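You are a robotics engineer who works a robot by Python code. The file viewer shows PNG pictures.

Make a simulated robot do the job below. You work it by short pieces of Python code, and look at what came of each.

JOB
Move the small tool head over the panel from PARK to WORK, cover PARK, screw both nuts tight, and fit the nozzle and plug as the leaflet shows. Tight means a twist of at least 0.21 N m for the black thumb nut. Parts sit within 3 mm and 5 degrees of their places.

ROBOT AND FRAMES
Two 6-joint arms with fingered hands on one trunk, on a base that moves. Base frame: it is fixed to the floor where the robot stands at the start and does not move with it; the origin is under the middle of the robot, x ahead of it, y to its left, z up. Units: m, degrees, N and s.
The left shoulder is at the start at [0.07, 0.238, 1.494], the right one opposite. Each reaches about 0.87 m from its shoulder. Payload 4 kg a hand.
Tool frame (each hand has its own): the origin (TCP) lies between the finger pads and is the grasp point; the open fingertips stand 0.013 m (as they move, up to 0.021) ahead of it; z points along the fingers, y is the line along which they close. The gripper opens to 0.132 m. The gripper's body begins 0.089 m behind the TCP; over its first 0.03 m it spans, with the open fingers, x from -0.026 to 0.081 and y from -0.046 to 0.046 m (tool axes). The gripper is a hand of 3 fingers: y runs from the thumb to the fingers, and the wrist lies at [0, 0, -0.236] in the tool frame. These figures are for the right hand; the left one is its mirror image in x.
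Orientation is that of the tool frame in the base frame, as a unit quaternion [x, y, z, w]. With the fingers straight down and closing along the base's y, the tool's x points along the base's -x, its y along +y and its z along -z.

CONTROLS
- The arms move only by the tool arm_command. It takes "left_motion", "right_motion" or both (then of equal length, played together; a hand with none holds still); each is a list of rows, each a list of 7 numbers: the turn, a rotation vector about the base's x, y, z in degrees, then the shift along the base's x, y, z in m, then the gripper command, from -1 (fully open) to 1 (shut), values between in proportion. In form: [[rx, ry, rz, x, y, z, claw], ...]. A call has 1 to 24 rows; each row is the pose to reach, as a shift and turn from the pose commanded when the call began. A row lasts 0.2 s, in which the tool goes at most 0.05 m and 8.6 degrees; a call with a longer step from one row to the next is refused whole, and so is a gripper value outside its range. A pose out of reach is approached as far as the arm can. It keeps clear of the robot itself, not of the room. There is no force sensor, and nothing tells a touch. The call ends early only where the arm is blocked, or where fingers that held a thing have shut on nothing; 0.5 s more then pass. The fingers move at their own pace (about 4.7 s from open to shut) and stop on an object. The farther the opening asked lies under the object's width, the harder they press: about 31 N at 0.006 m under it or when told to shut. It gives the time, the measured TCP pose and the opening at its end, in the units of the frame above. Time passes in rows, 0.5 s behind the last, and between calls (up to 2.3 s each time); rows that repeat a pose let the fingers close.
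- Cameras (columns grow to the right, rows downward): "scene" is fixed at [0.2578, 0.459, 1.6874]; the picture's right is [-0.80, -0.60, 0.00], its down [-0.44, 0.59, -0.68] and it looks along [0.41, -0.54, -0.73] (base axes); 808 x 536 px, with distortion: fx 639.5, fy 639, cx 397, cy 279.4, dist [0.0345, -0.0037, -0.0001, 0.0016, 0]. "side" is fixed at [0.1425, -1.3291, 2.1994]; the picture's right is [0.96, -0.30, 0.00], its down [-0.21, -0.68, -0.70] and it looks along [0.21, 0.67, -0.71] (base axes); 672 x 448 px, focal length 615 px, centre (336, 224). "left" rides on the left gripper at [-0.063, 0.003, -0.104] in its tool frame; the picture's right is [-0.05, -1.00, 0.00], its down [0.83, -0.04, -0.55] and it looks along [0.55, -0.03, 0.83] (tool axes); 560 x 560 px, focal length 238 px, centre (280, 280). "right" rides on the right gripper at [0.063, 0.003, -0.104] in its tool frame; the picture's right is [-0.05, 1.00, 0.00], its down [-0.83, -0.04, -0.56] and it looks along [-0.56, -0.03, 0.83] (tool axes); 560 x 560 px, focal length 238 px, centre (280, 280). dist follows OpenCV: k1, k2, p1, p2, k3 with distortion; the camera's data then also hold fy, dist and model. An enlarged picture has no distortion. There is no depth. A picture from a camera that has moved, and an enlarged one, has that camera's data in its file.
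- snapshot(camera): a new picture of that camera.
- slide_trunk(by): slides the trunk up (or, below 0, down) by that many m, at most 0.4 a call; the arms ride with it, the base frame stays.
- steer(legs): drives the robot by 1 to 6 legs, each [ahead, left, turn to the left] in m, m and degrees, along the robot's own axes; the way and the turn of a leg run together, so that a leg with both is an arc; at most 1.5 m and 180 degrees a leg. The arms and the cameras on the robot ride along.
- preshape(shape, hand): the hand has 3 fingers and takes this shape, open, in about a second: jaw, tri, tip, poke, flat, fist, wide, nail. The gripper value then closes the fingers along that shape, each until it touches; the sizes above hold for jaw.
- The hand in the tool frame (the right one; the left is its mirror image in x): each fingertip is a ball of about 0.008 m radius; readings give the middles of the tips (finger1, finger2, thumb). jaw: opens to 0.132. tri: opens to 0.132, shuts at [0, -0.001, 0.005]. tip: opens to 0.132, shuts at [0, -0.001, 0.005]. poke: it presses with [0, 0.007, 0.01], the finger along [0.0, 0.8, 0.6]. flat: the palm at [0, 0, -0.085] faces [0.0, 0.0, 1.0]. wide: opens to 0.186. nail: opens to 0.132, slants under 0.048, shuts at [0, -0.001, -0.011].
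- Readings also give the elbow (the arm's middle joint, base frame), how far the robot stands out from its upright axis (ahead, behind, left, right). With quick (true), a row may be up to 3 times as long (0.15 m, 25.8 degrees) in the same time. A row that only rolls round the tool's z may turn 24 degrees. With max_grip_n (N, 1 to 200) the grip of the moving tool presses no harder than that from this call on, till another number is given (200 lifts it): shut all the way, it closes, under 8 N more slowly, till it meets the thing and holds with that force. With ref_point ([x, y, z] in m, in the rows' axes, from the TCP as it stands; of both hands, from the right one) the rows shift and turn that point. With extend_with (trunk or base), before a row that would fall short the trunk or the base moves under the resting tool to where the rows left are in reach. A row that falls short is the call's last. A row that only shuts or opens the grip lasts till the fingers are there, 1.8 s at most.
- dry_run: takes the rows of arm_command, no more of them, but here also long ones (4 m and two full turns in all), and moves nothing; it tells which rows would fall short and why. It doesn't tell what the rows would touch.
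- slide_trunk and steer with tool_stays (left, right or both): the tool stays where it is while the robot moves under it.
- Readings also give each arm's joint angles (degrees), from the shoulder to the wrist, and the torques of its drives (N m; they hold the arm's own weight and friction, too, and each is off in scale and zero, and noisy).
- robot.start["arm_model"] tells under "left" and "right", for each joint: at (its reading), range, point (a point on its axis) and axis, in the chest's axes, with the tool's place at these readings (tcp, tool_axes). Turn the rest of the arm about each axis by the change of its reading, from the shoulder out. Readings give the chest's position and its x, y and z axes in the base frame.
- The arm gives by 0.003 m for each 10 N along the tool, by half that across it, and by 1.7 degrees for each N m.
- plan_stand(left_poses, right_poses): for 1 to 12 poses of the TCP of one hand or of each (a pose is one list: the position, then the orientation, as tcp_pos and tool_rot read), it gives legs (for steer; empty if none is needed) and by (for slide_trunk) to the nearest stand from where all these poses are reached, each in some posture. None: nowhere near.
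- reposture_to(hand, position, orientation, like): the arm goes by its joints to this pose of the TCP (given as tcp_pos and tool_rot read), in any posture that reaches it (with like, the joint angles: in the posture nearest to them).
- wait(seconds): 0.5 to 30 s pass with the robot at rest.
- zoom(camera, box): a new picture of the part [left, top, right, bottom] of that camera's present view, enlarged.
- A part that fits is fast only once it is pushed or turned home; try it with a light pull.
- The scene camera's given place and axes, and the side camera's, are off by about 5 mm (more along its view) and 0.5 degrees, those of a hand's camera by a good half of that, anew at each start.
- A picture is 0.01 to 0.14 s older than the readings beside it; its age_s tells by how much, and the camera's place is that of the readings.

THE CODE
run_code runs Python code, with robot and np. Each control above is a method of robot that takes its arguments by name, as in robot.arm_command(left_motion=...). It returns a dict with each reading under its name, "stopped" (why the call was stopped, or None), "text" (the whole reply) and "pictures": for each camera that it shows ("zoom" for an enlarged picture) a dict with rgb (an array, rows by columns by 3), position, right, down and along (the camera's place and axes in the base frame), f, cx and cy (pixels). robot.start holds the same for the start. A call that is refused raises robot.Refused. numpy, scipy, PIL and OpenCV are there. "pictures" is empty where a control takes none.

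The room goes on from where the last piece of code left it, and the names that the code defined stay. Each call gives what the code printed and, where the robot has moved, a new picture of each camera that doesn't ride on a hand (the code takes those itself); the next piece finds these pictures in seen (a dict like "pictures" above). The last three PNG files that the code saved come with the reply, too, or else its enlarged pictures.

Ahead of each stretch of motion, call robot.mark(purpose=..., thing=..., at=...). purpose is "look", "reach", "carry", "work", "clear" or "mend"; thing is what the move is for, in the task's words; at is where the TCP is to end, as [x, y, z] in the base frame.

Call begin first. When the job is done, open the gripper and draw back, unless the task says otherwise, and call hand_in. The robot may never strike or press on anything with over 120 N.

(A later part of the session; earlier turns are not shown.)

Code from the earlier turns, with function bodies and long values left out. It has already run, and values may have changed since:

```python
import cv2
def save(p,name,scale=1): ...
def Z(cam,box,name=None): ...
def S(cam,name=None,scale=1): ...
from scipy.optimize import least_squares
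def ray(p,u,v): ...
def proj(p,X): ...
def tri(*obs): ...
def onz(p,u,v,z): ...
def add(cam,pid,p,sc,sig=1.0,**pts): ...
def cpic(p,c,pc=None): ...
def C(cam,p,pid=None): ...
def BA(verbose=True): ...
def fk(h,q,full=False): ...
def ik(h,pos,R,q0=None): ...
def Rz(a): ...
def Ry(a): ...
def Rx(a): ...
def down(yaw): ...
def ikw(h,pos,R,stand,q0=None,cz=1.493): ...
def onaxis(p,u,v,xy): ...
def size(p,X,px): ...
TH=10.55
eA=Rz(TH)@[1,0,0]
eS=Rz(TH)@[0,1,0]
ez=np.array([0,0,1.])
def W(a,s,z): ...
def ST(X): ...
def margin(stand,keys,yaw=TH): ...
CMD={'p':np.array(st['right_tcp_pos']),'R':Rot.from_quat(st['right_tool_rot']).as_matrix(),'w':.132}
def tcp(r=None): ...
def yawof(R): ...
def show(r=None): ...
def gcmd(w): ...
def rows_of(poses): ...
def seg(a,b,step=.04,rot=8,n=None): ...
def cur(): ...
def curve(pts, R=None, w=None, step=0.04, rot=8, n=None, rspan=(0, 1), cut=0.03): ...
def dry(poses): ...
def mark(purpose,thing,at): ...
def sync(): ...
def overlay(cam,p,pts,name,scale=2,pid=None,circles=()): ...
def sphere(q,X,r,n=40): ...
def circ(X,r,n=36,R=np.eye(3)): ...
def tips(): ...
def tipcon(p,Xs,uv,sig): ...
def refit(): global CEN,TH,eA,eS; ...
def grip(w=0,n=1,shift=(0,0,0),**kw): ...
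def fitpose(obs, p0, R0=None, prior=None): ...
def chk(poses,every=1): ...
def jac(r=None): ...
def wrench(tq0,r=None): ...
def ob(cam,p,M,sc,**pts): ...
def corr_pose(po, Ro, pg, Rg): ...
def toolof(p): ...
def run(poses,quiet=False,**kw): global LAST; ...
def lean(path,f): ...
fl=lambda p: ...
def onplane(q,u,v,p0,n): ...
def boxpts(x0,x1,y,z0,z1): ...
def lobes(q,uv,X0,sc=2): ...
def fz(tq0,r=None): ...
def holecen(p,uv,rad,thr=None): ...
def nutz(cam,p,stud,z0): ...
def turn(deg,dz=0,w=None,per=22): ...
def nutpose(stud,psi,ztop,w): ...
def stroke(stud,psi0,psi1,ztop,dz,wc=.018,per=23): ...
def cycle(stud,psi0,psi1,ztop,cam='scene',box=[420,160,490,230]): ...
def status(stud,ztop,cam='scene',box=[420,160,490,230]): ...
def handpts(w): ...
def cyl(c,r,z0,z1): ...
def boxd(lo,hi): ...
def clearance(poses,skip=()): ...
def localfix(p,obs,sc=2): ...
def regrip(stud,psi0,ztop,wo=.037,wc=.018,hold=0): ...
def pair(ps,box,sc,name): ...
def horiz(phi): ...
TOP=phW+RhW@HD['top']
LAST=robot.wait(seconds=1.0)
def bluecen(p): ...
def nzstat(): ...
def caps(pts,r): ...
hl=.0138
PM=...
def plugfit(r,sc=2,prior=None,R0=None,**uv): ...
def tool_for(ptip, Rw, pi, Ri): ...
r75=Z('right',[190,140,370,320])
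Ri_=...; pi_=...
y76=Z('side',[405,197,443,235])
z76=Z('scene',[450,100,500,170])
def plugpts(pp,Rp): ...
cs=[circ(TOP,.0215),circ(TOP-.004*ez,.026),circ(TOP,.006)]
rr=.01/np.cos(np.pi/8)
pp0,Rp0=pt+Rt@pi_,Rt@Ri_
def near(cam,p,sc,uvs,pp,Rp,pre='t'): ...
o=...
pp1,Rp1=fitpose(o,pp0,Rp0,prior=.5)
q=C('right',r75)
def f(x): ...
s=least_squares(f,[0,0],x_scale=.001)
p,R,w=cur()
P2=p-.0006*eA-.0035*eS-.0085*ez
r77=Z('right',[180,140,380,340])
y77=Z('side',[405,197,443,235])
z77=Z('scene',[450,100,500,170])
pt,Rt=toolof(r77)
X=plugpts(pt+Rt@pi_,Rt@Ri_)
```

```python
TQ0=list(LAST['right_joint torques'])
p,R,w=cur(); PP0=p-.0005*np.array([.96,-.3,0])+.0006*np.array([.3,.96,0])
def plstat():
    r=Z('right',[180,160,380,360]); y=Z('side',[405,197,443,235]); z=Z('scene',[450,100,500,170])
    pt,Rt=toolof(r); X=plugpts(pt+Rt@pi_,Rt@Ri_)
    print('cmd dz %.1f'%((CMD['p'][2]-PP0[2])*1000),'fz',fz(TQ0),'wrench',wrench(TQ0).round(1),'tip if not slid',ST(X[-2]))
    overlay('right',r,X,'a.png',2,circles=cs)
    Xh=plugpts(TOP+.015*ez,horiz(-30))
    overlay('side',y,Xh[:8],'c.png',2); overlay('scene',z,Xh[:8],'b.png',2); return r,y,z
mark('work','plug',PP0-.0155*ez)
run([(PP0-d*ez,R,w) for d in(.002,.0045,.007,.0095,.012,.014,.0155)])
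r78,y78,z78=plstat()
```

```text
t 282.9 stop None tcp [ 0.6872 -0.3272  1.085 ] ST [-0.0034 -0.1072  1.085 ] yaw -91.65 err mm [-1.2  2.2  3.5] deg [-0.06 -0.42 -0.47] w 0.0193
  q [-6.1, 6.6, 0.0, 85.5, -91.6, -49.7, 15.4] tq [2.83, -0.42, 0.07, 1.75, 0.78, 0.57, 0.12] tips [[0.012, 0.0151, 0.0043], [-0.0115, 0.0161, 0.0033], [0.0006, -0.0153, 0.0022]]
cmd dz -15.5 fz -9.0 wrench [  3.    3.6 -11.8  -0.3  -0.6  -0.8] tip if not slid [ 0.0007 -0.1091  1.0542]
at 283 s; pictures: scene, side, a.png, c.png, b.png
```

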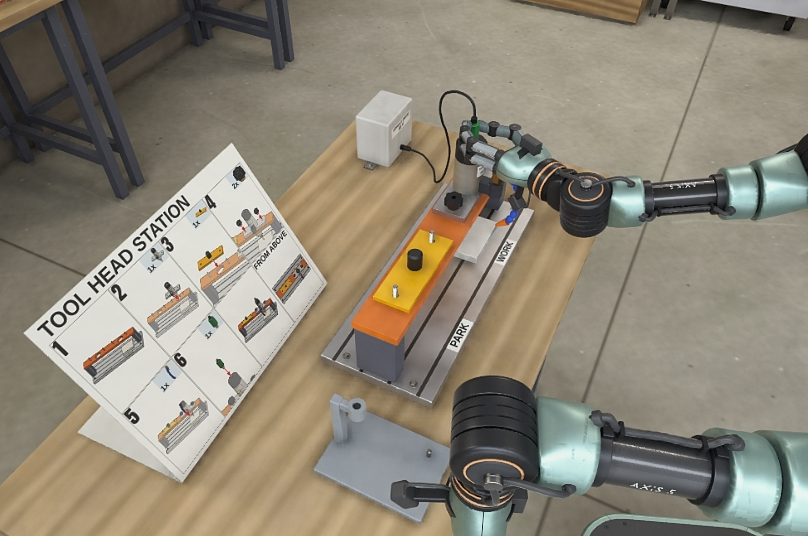

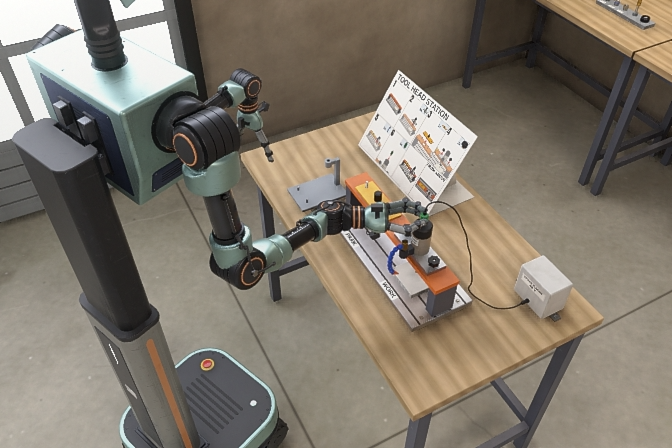

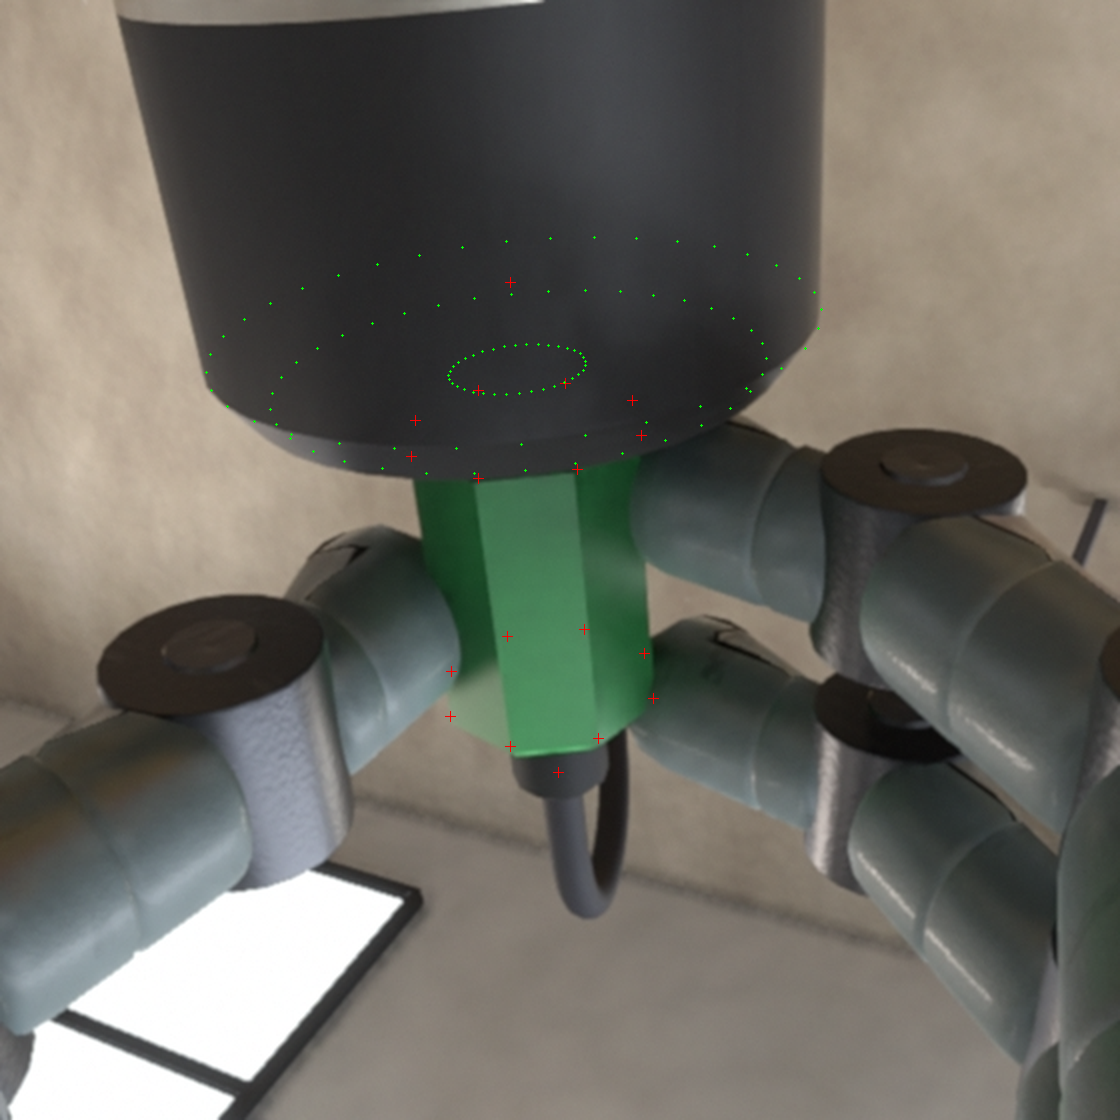

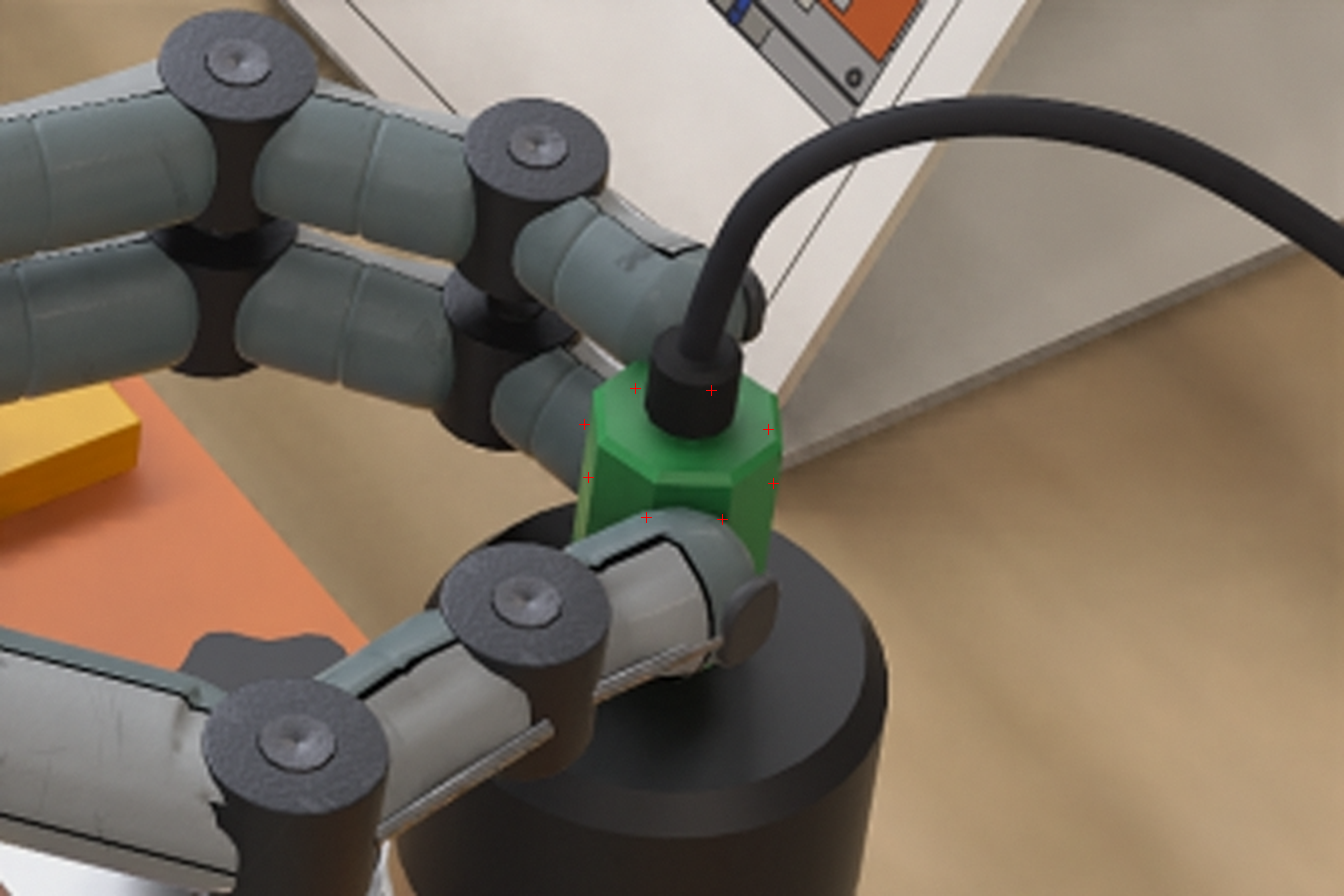

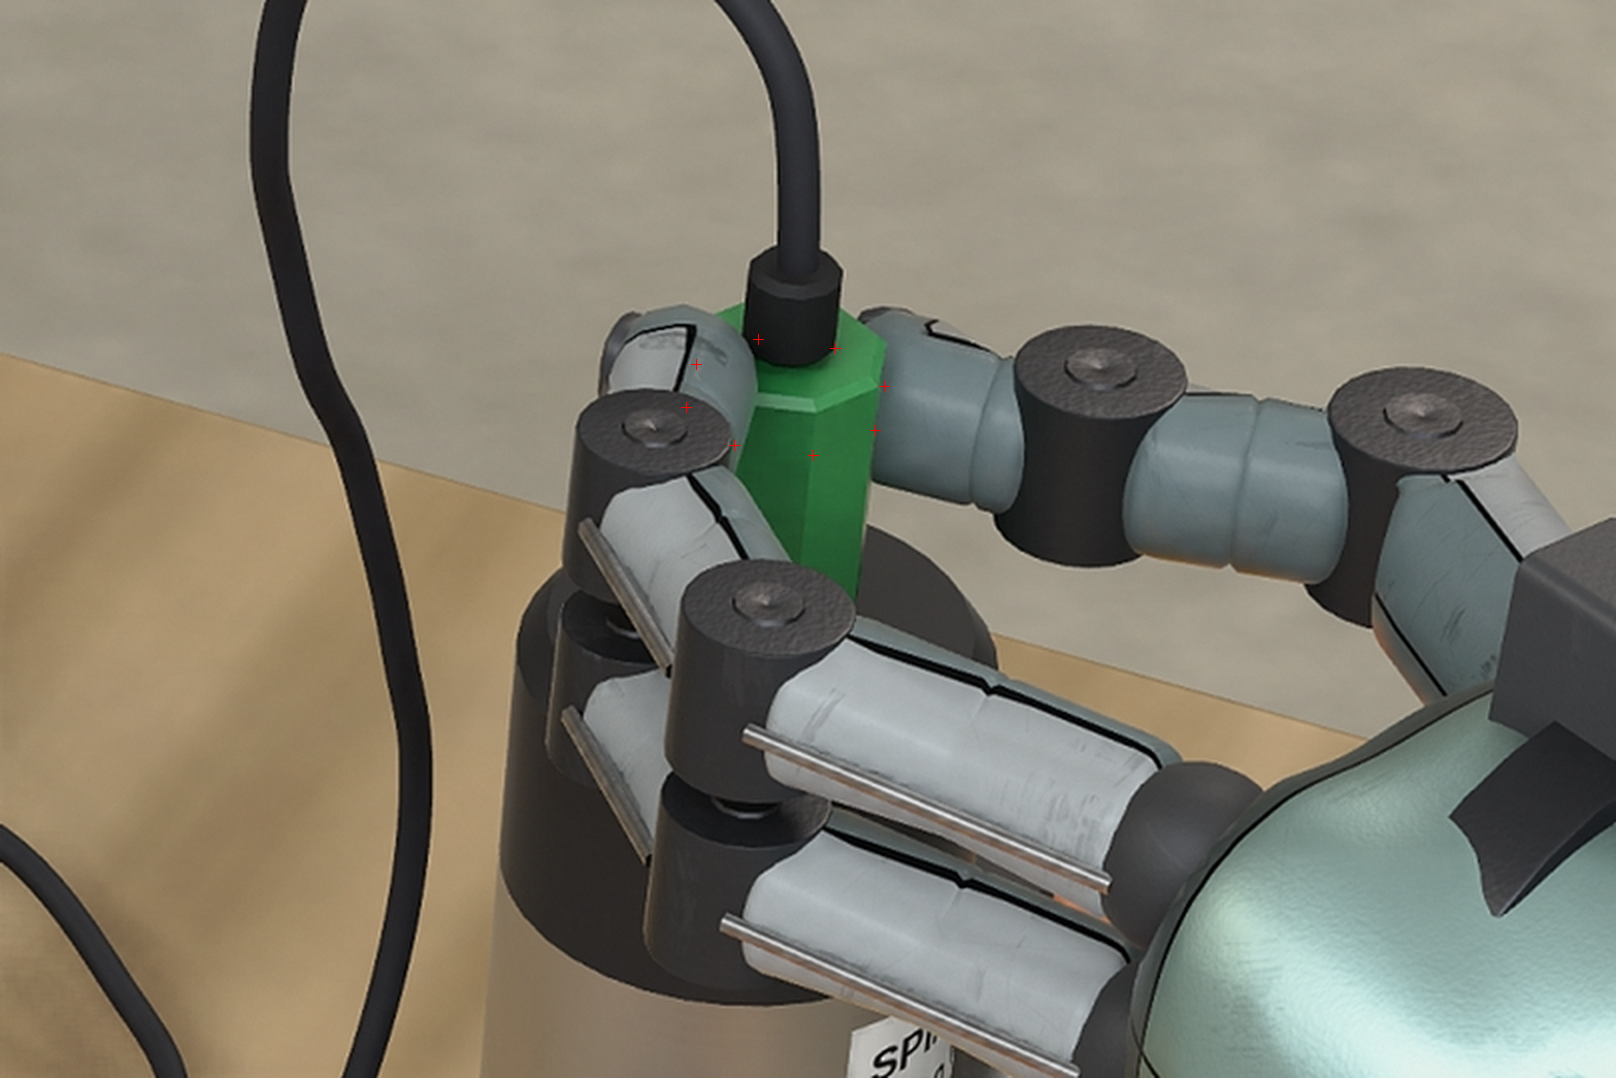

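```python
run([(PP0-d*ez,R,w) for d in(.017,.0185,.020)])
r79,y79,z79=plstat()
```

```text
t 284.0 stop None tcp [ 0.6892 -0.3273  1.0812] ST [-0.0015 -0.1077  1.0812] yaw -91.79 err mm [0.8 2.1 4.2] deg [ 0.03 -0.44 -0.23] w 0.0193
  q [-5.8, 6.6, 0.0, 84.4, -92.4, -49.7, 16.5] tq [1.52, -0.7, 0.41, 1.9, 1.1, 0.63, 0.03] tips [[0.012, 0.0151, 0.0043], [-0.0115, 0.0161, 0.0033], [0.0006, -0.0153, 0.0022]]
cmd dz -20.0 fz -10.3 wrench [-1.3  2.  -8.7  0.2  0.6 -0.1] tip if not slid [ 0.0014 -0.1086  1.0494]
at 284 s; pictures: scene, side, a.png, c.png, b.png
```

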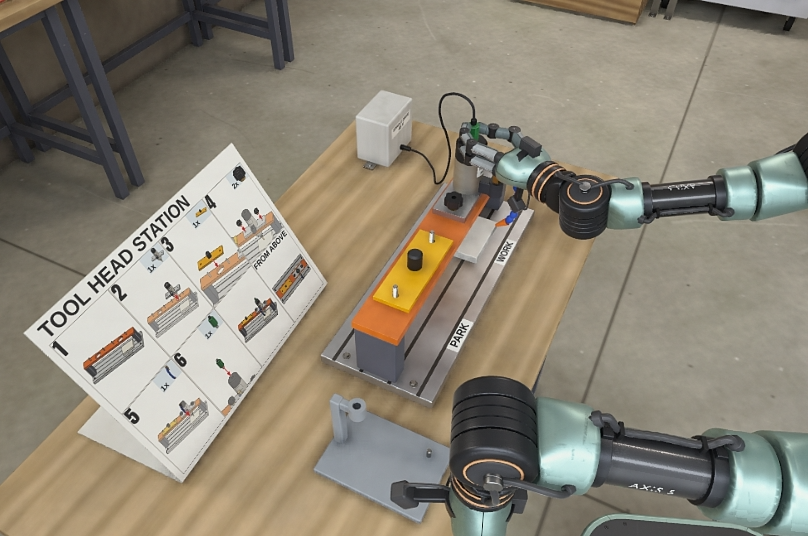

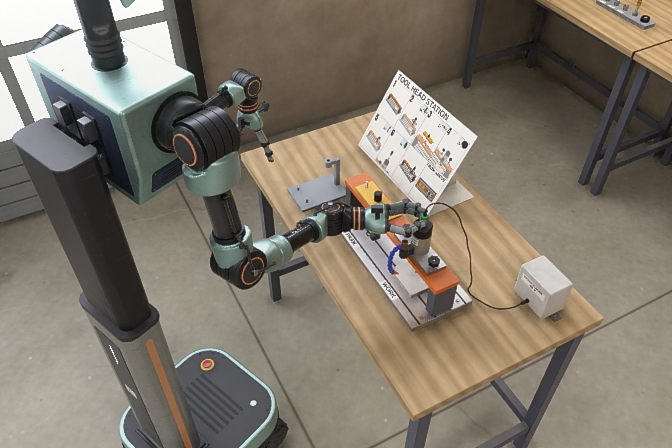

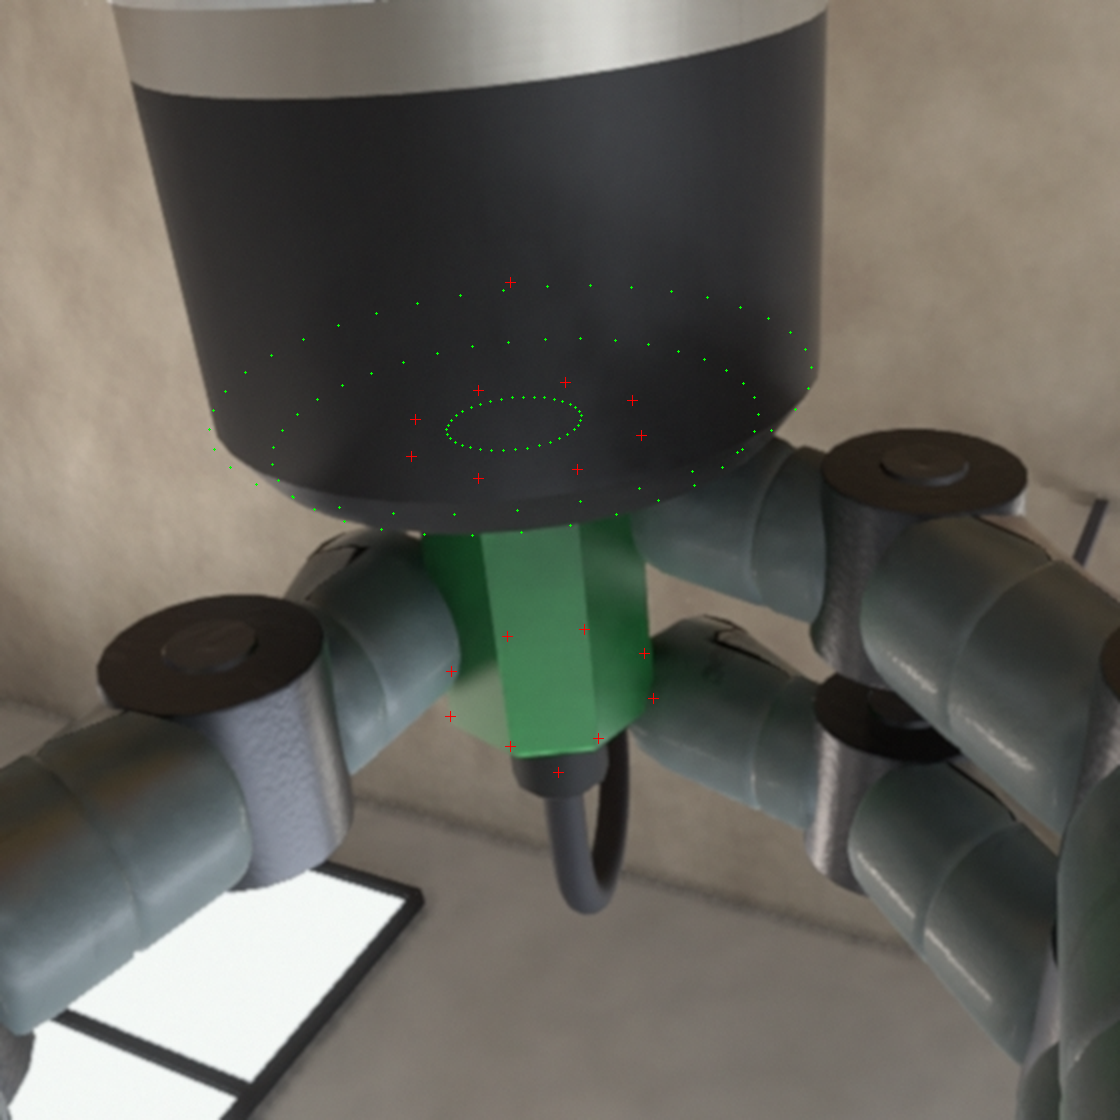

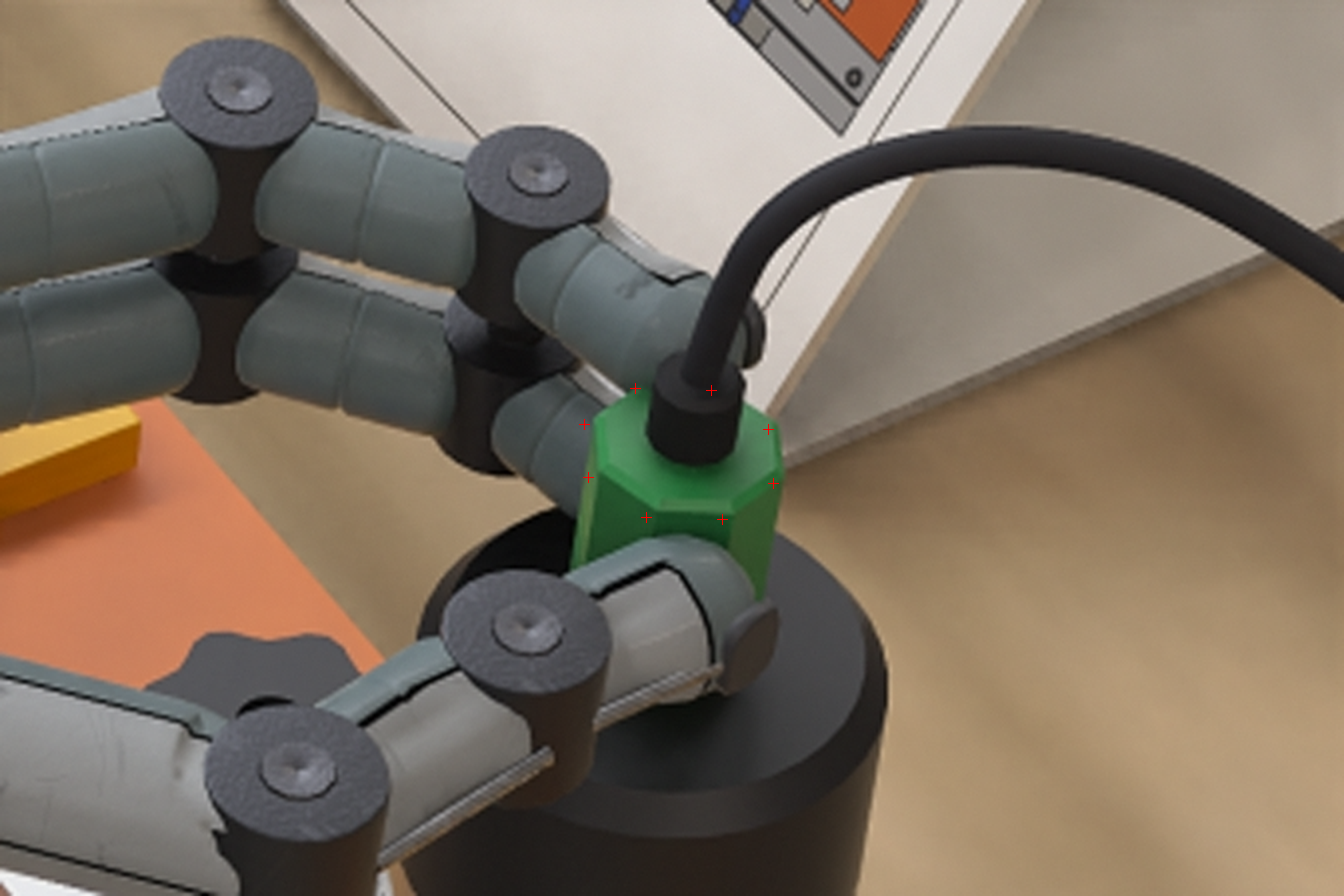

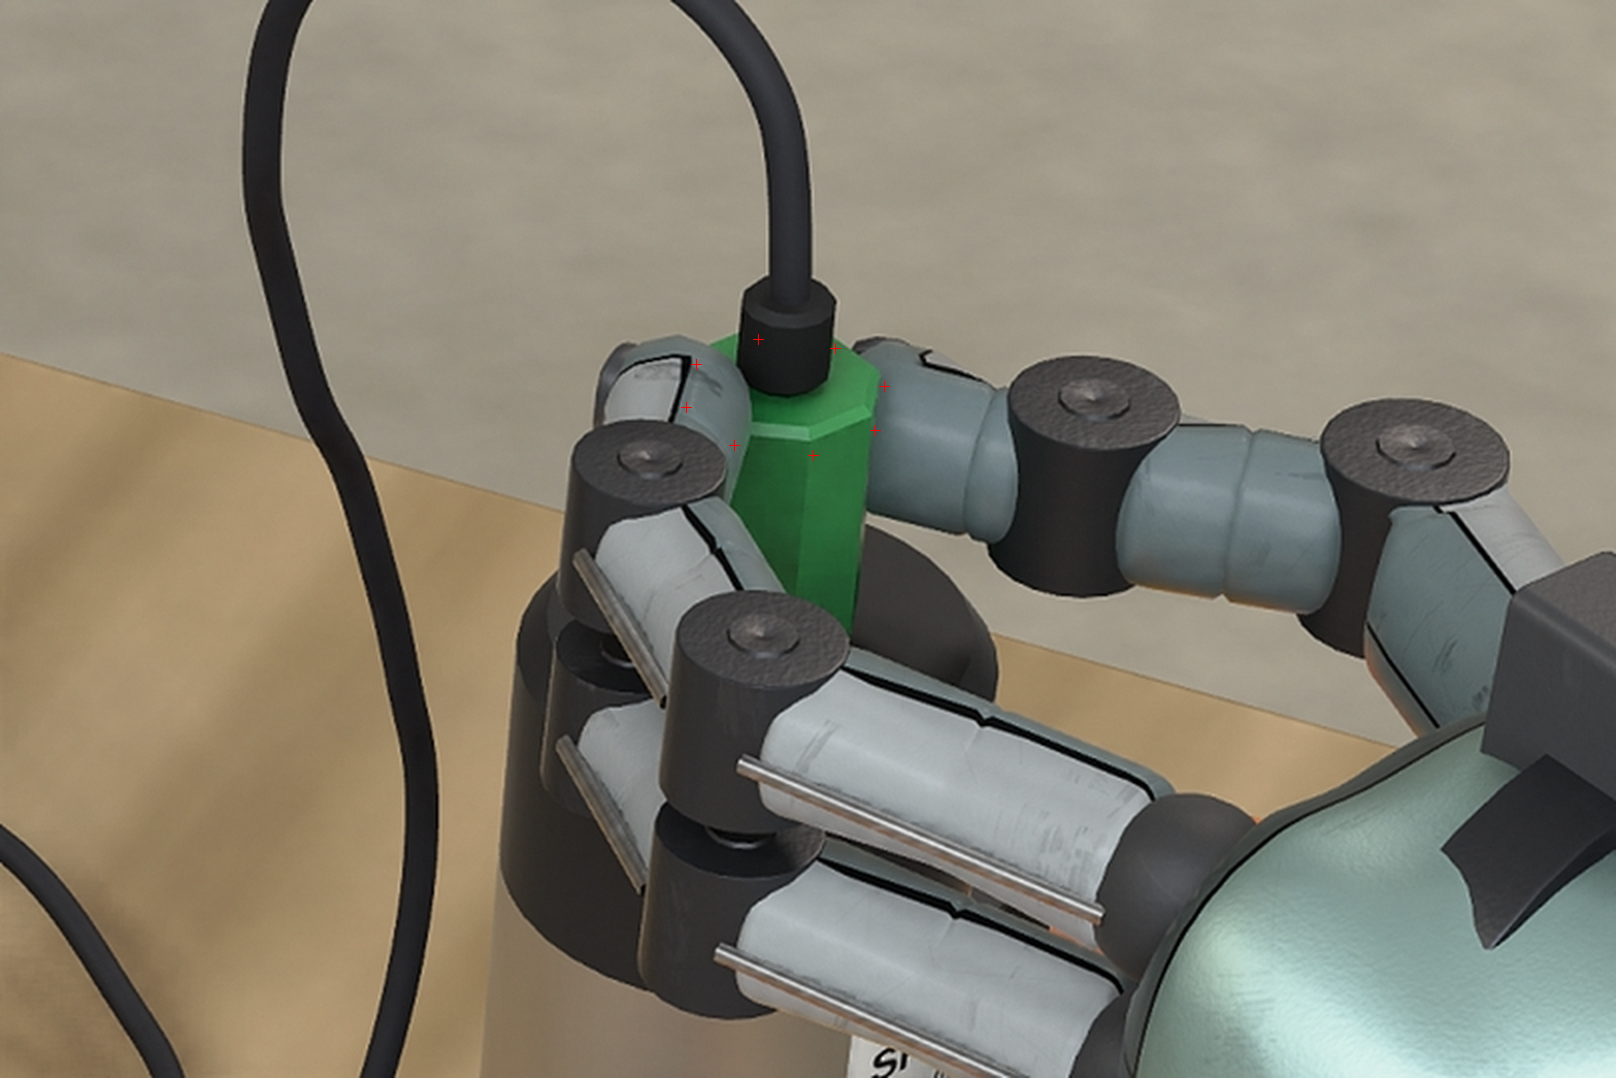

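```python
def greenshift(a,b,box):
    l,t,r_,bt=box; A=a['rgb'][t:bt,l:r_]; res=cv2.matchTemplate(b['rgb'],A,cv2.TM_CCOEFF_NORMED); _,m,_,(x,y)=cv2.minMaxLoc(res)
    f=lambda a,b,c:.5*(a-c)/(a-2*b+c)
    return np.array([x+f(*res[y,x-1:x+2])-l,y+f(*res[y-1:y+2,x])-t]).round(2)
run([(PP0-d*ez,R,w) for d in(.0215,.023,.024)])
r80,y80,z80=plstat()
BZ=(372,140,432,235); BY=(300,185,388,262)
print('78->79',-greenshift(z79,z78,BZ),-greenshift(y79,y78,BY),'79->80',greenshift(z79,z80,BZ),greenshift(y79,y80,BY))
print('px per mm',proj(C('scene',z80),TOP+.029*ez)-proj(C('scene',z80),TOP+.03*ez),proj(C('side',y80),TOP+.029*ez)-proj(C('side',y80),TOP+.03*ez))
```

```text
t 284.6 stop None tcp [ 0.6872 -0.3281  1.0803] ST [-0.0036 -0.1081  1.0803] yaw -96.17 err mm [-1.2  1.3  7.3] deg [ 0.   -0.6  -0.23] w 0.0193
  q [-5.7, 6.6, 0.0, 84.0, -93.0, -49.7, 17.2] tq [0.54, -0.88, 0.2, 0.03, 1.44, 0.61, 0.11] tips [[0.012, 0.0151, 0.0043], [-0.0115, 0.0161, 0.0033], [0.0006, -0.0153, 0.0022]]
cmd dz -24.0 fz -13.1 wrench [  1.6   1.9 -15.   -0.2  -0.5  -0.6] tip if not slid [ 0.0005 -0.1097  1.0489]
78->79 [-3.11 14.75] [ 0.73 13.49] 79->80 [2.07 6.12] [-3.62  4.04]
px per mm [-0.4305  4.054 ] [-0.4742  3.2773]
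at 285 s; pictures: scene, side, a.png, c.png, b.png
```

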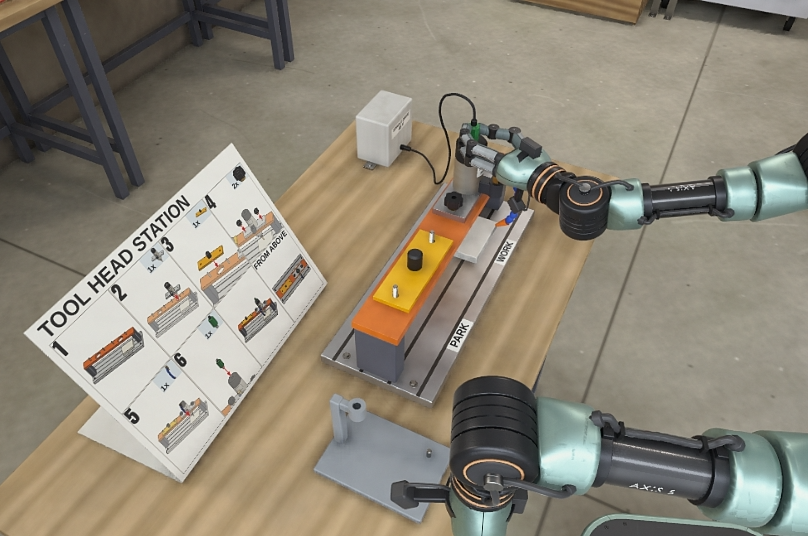

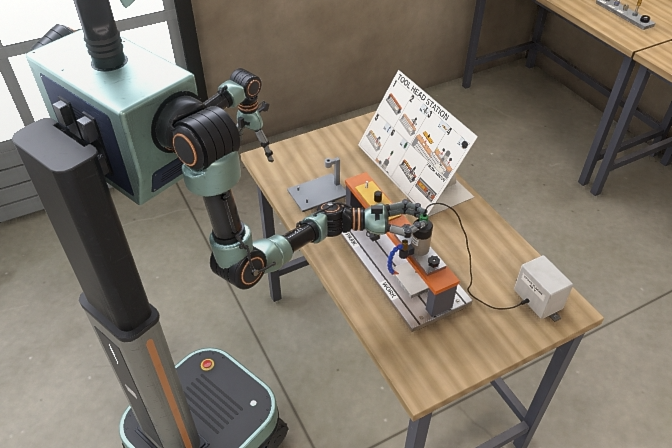

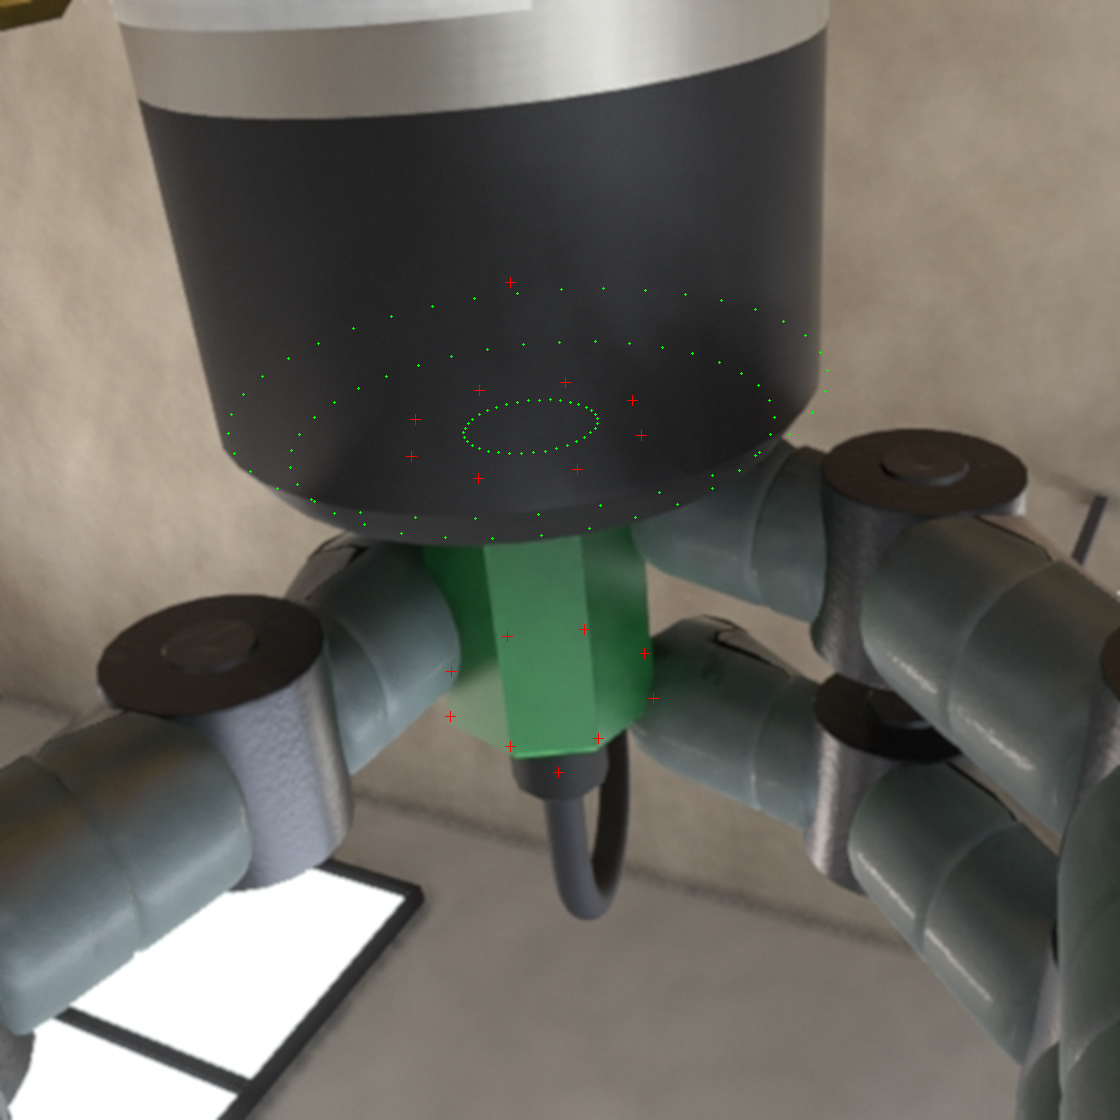

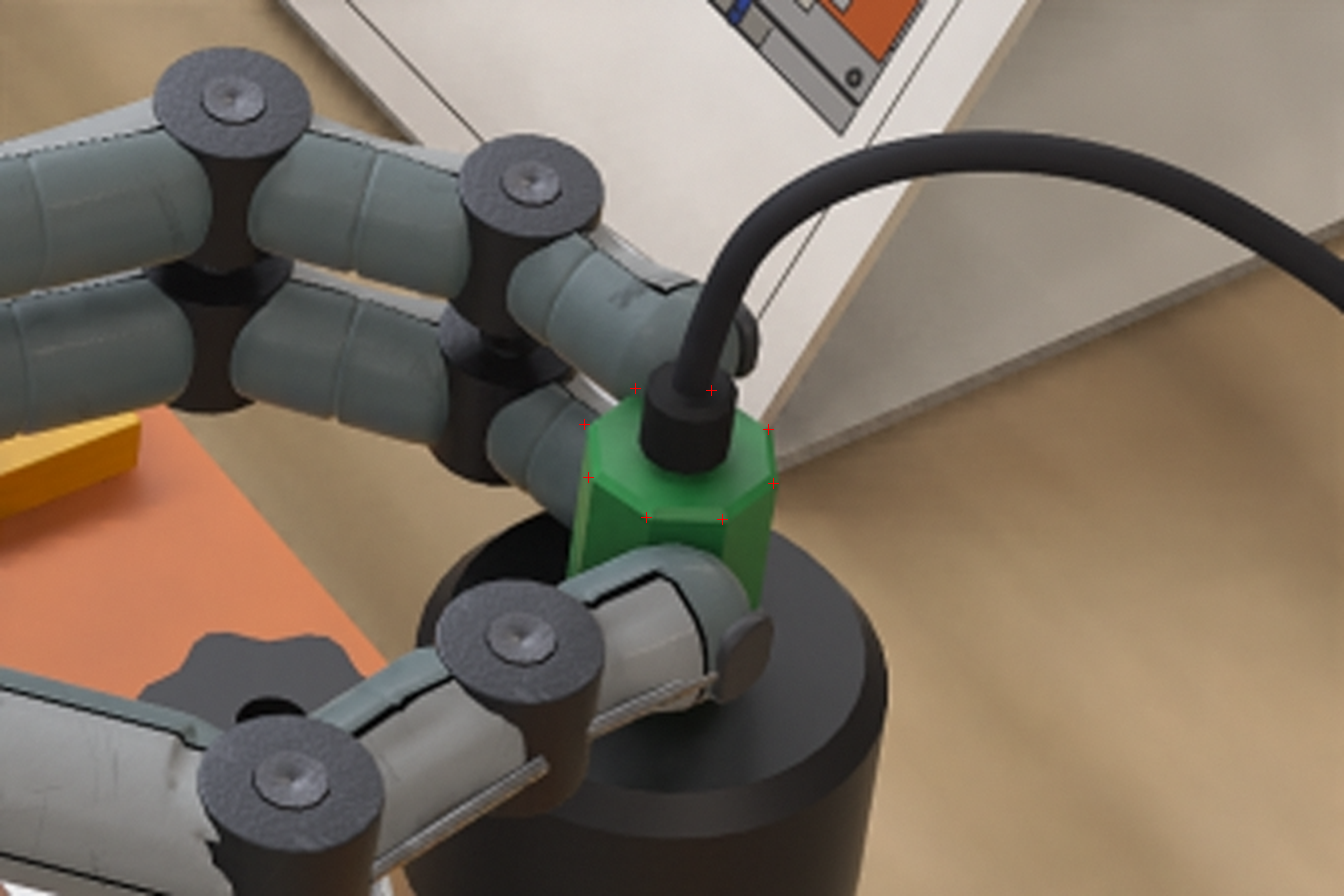

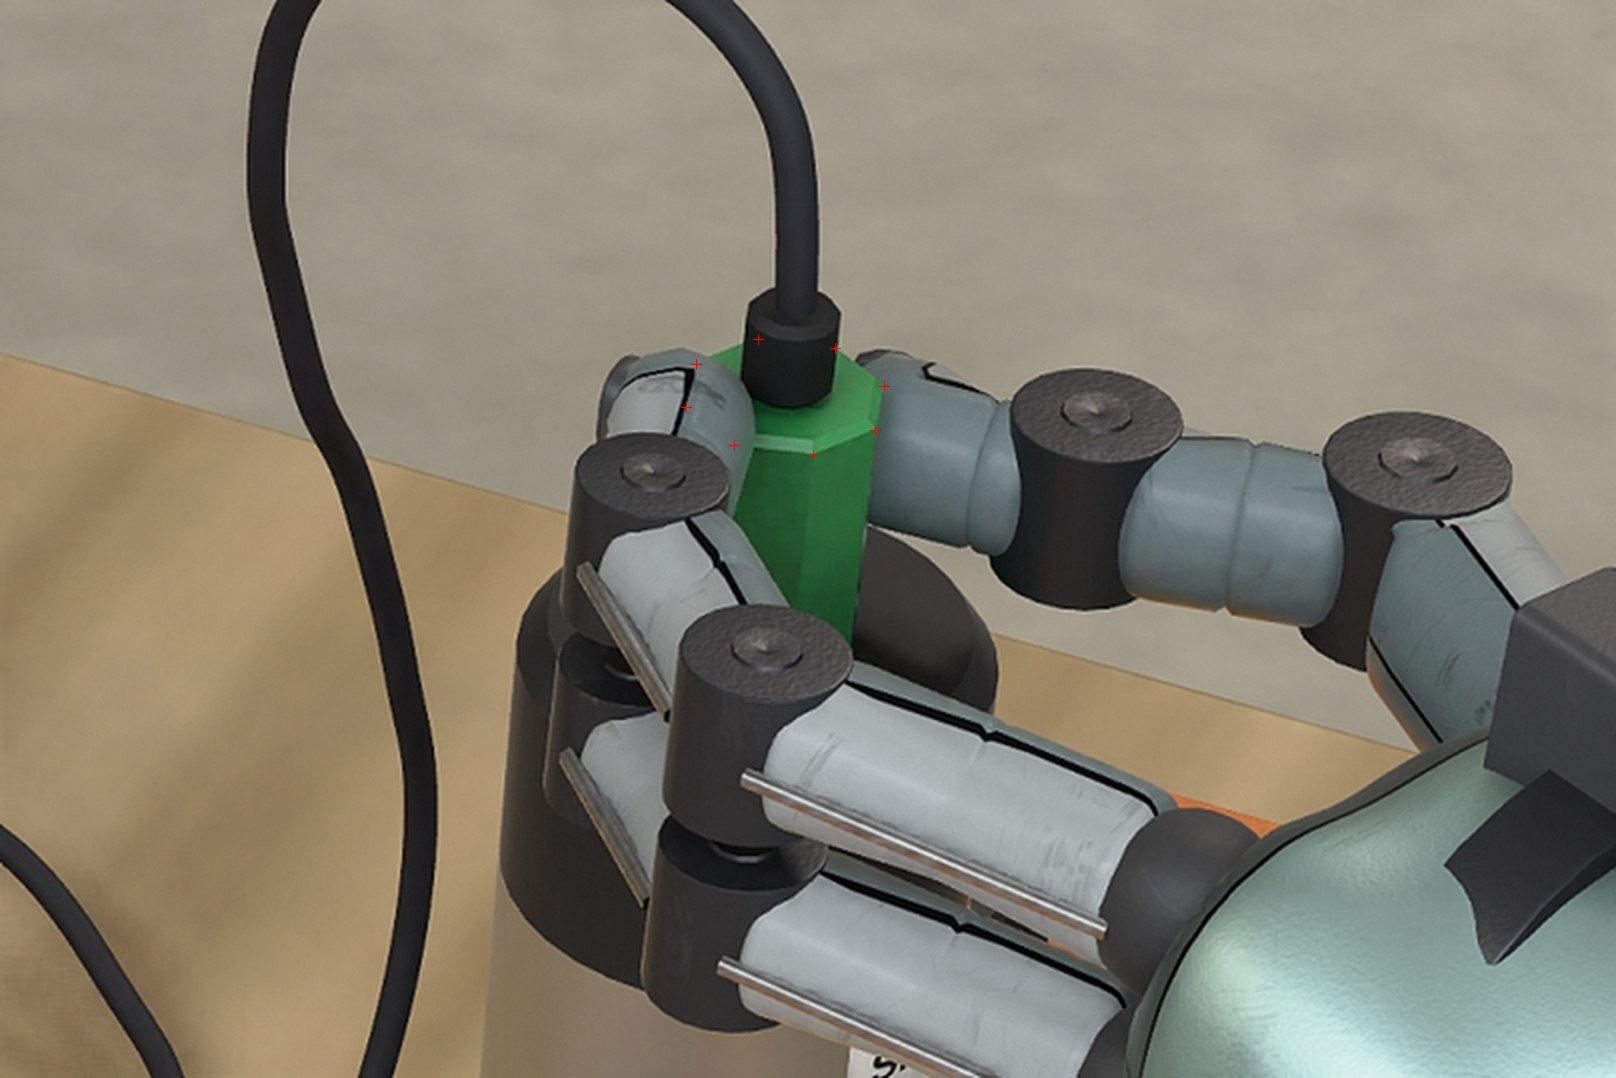

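```python
mark('work','plug',PP0-.012*ez)
run([(PP0-d*ez,R,w) for d in(.02,.016,.0135,.012)])
r81,y81,z81=plstat()
print('80->81',greenshift(z80,z81,BZ),greenshift(y80,y81,BY))
rz=Z('right',[0,0,280,280]); save(rz,'a.png',2)
```

```text
t 285.9 stop None tcp [ 0.6887 -0.3285  1.0807] ST [-0.0022 -0.1088  1.0807] yaw -71.89 err mm [ 0.3  0.9 -4.3] deg [ 0.14  0.36 -0.38] w 0.0193
  q [-6.6, 6.7, 0.0, 86.2, -90.6, -49.5, 14.8] tq [8.88, 3.89, -0.01, 9.29, -2.06, -1.15, 0.07] tips [[0.012, 0.0151, 0.0043], [-0.0115, 0.0161, 0.0033], [0.0006, -0.0153, 0.0022]]
cmd dz -12.0 fz 6.6 wrench [-1.2  0.2  6.9 -0.1 -0.2 -0.5] tip if not slid [ 0.0008 -0.1094  1.0508]
80->81 [-2.18 -3.72] [ 4.22 -1.57]
at 286 s; pictures: scene, side, c.png, b.png, a.png
```

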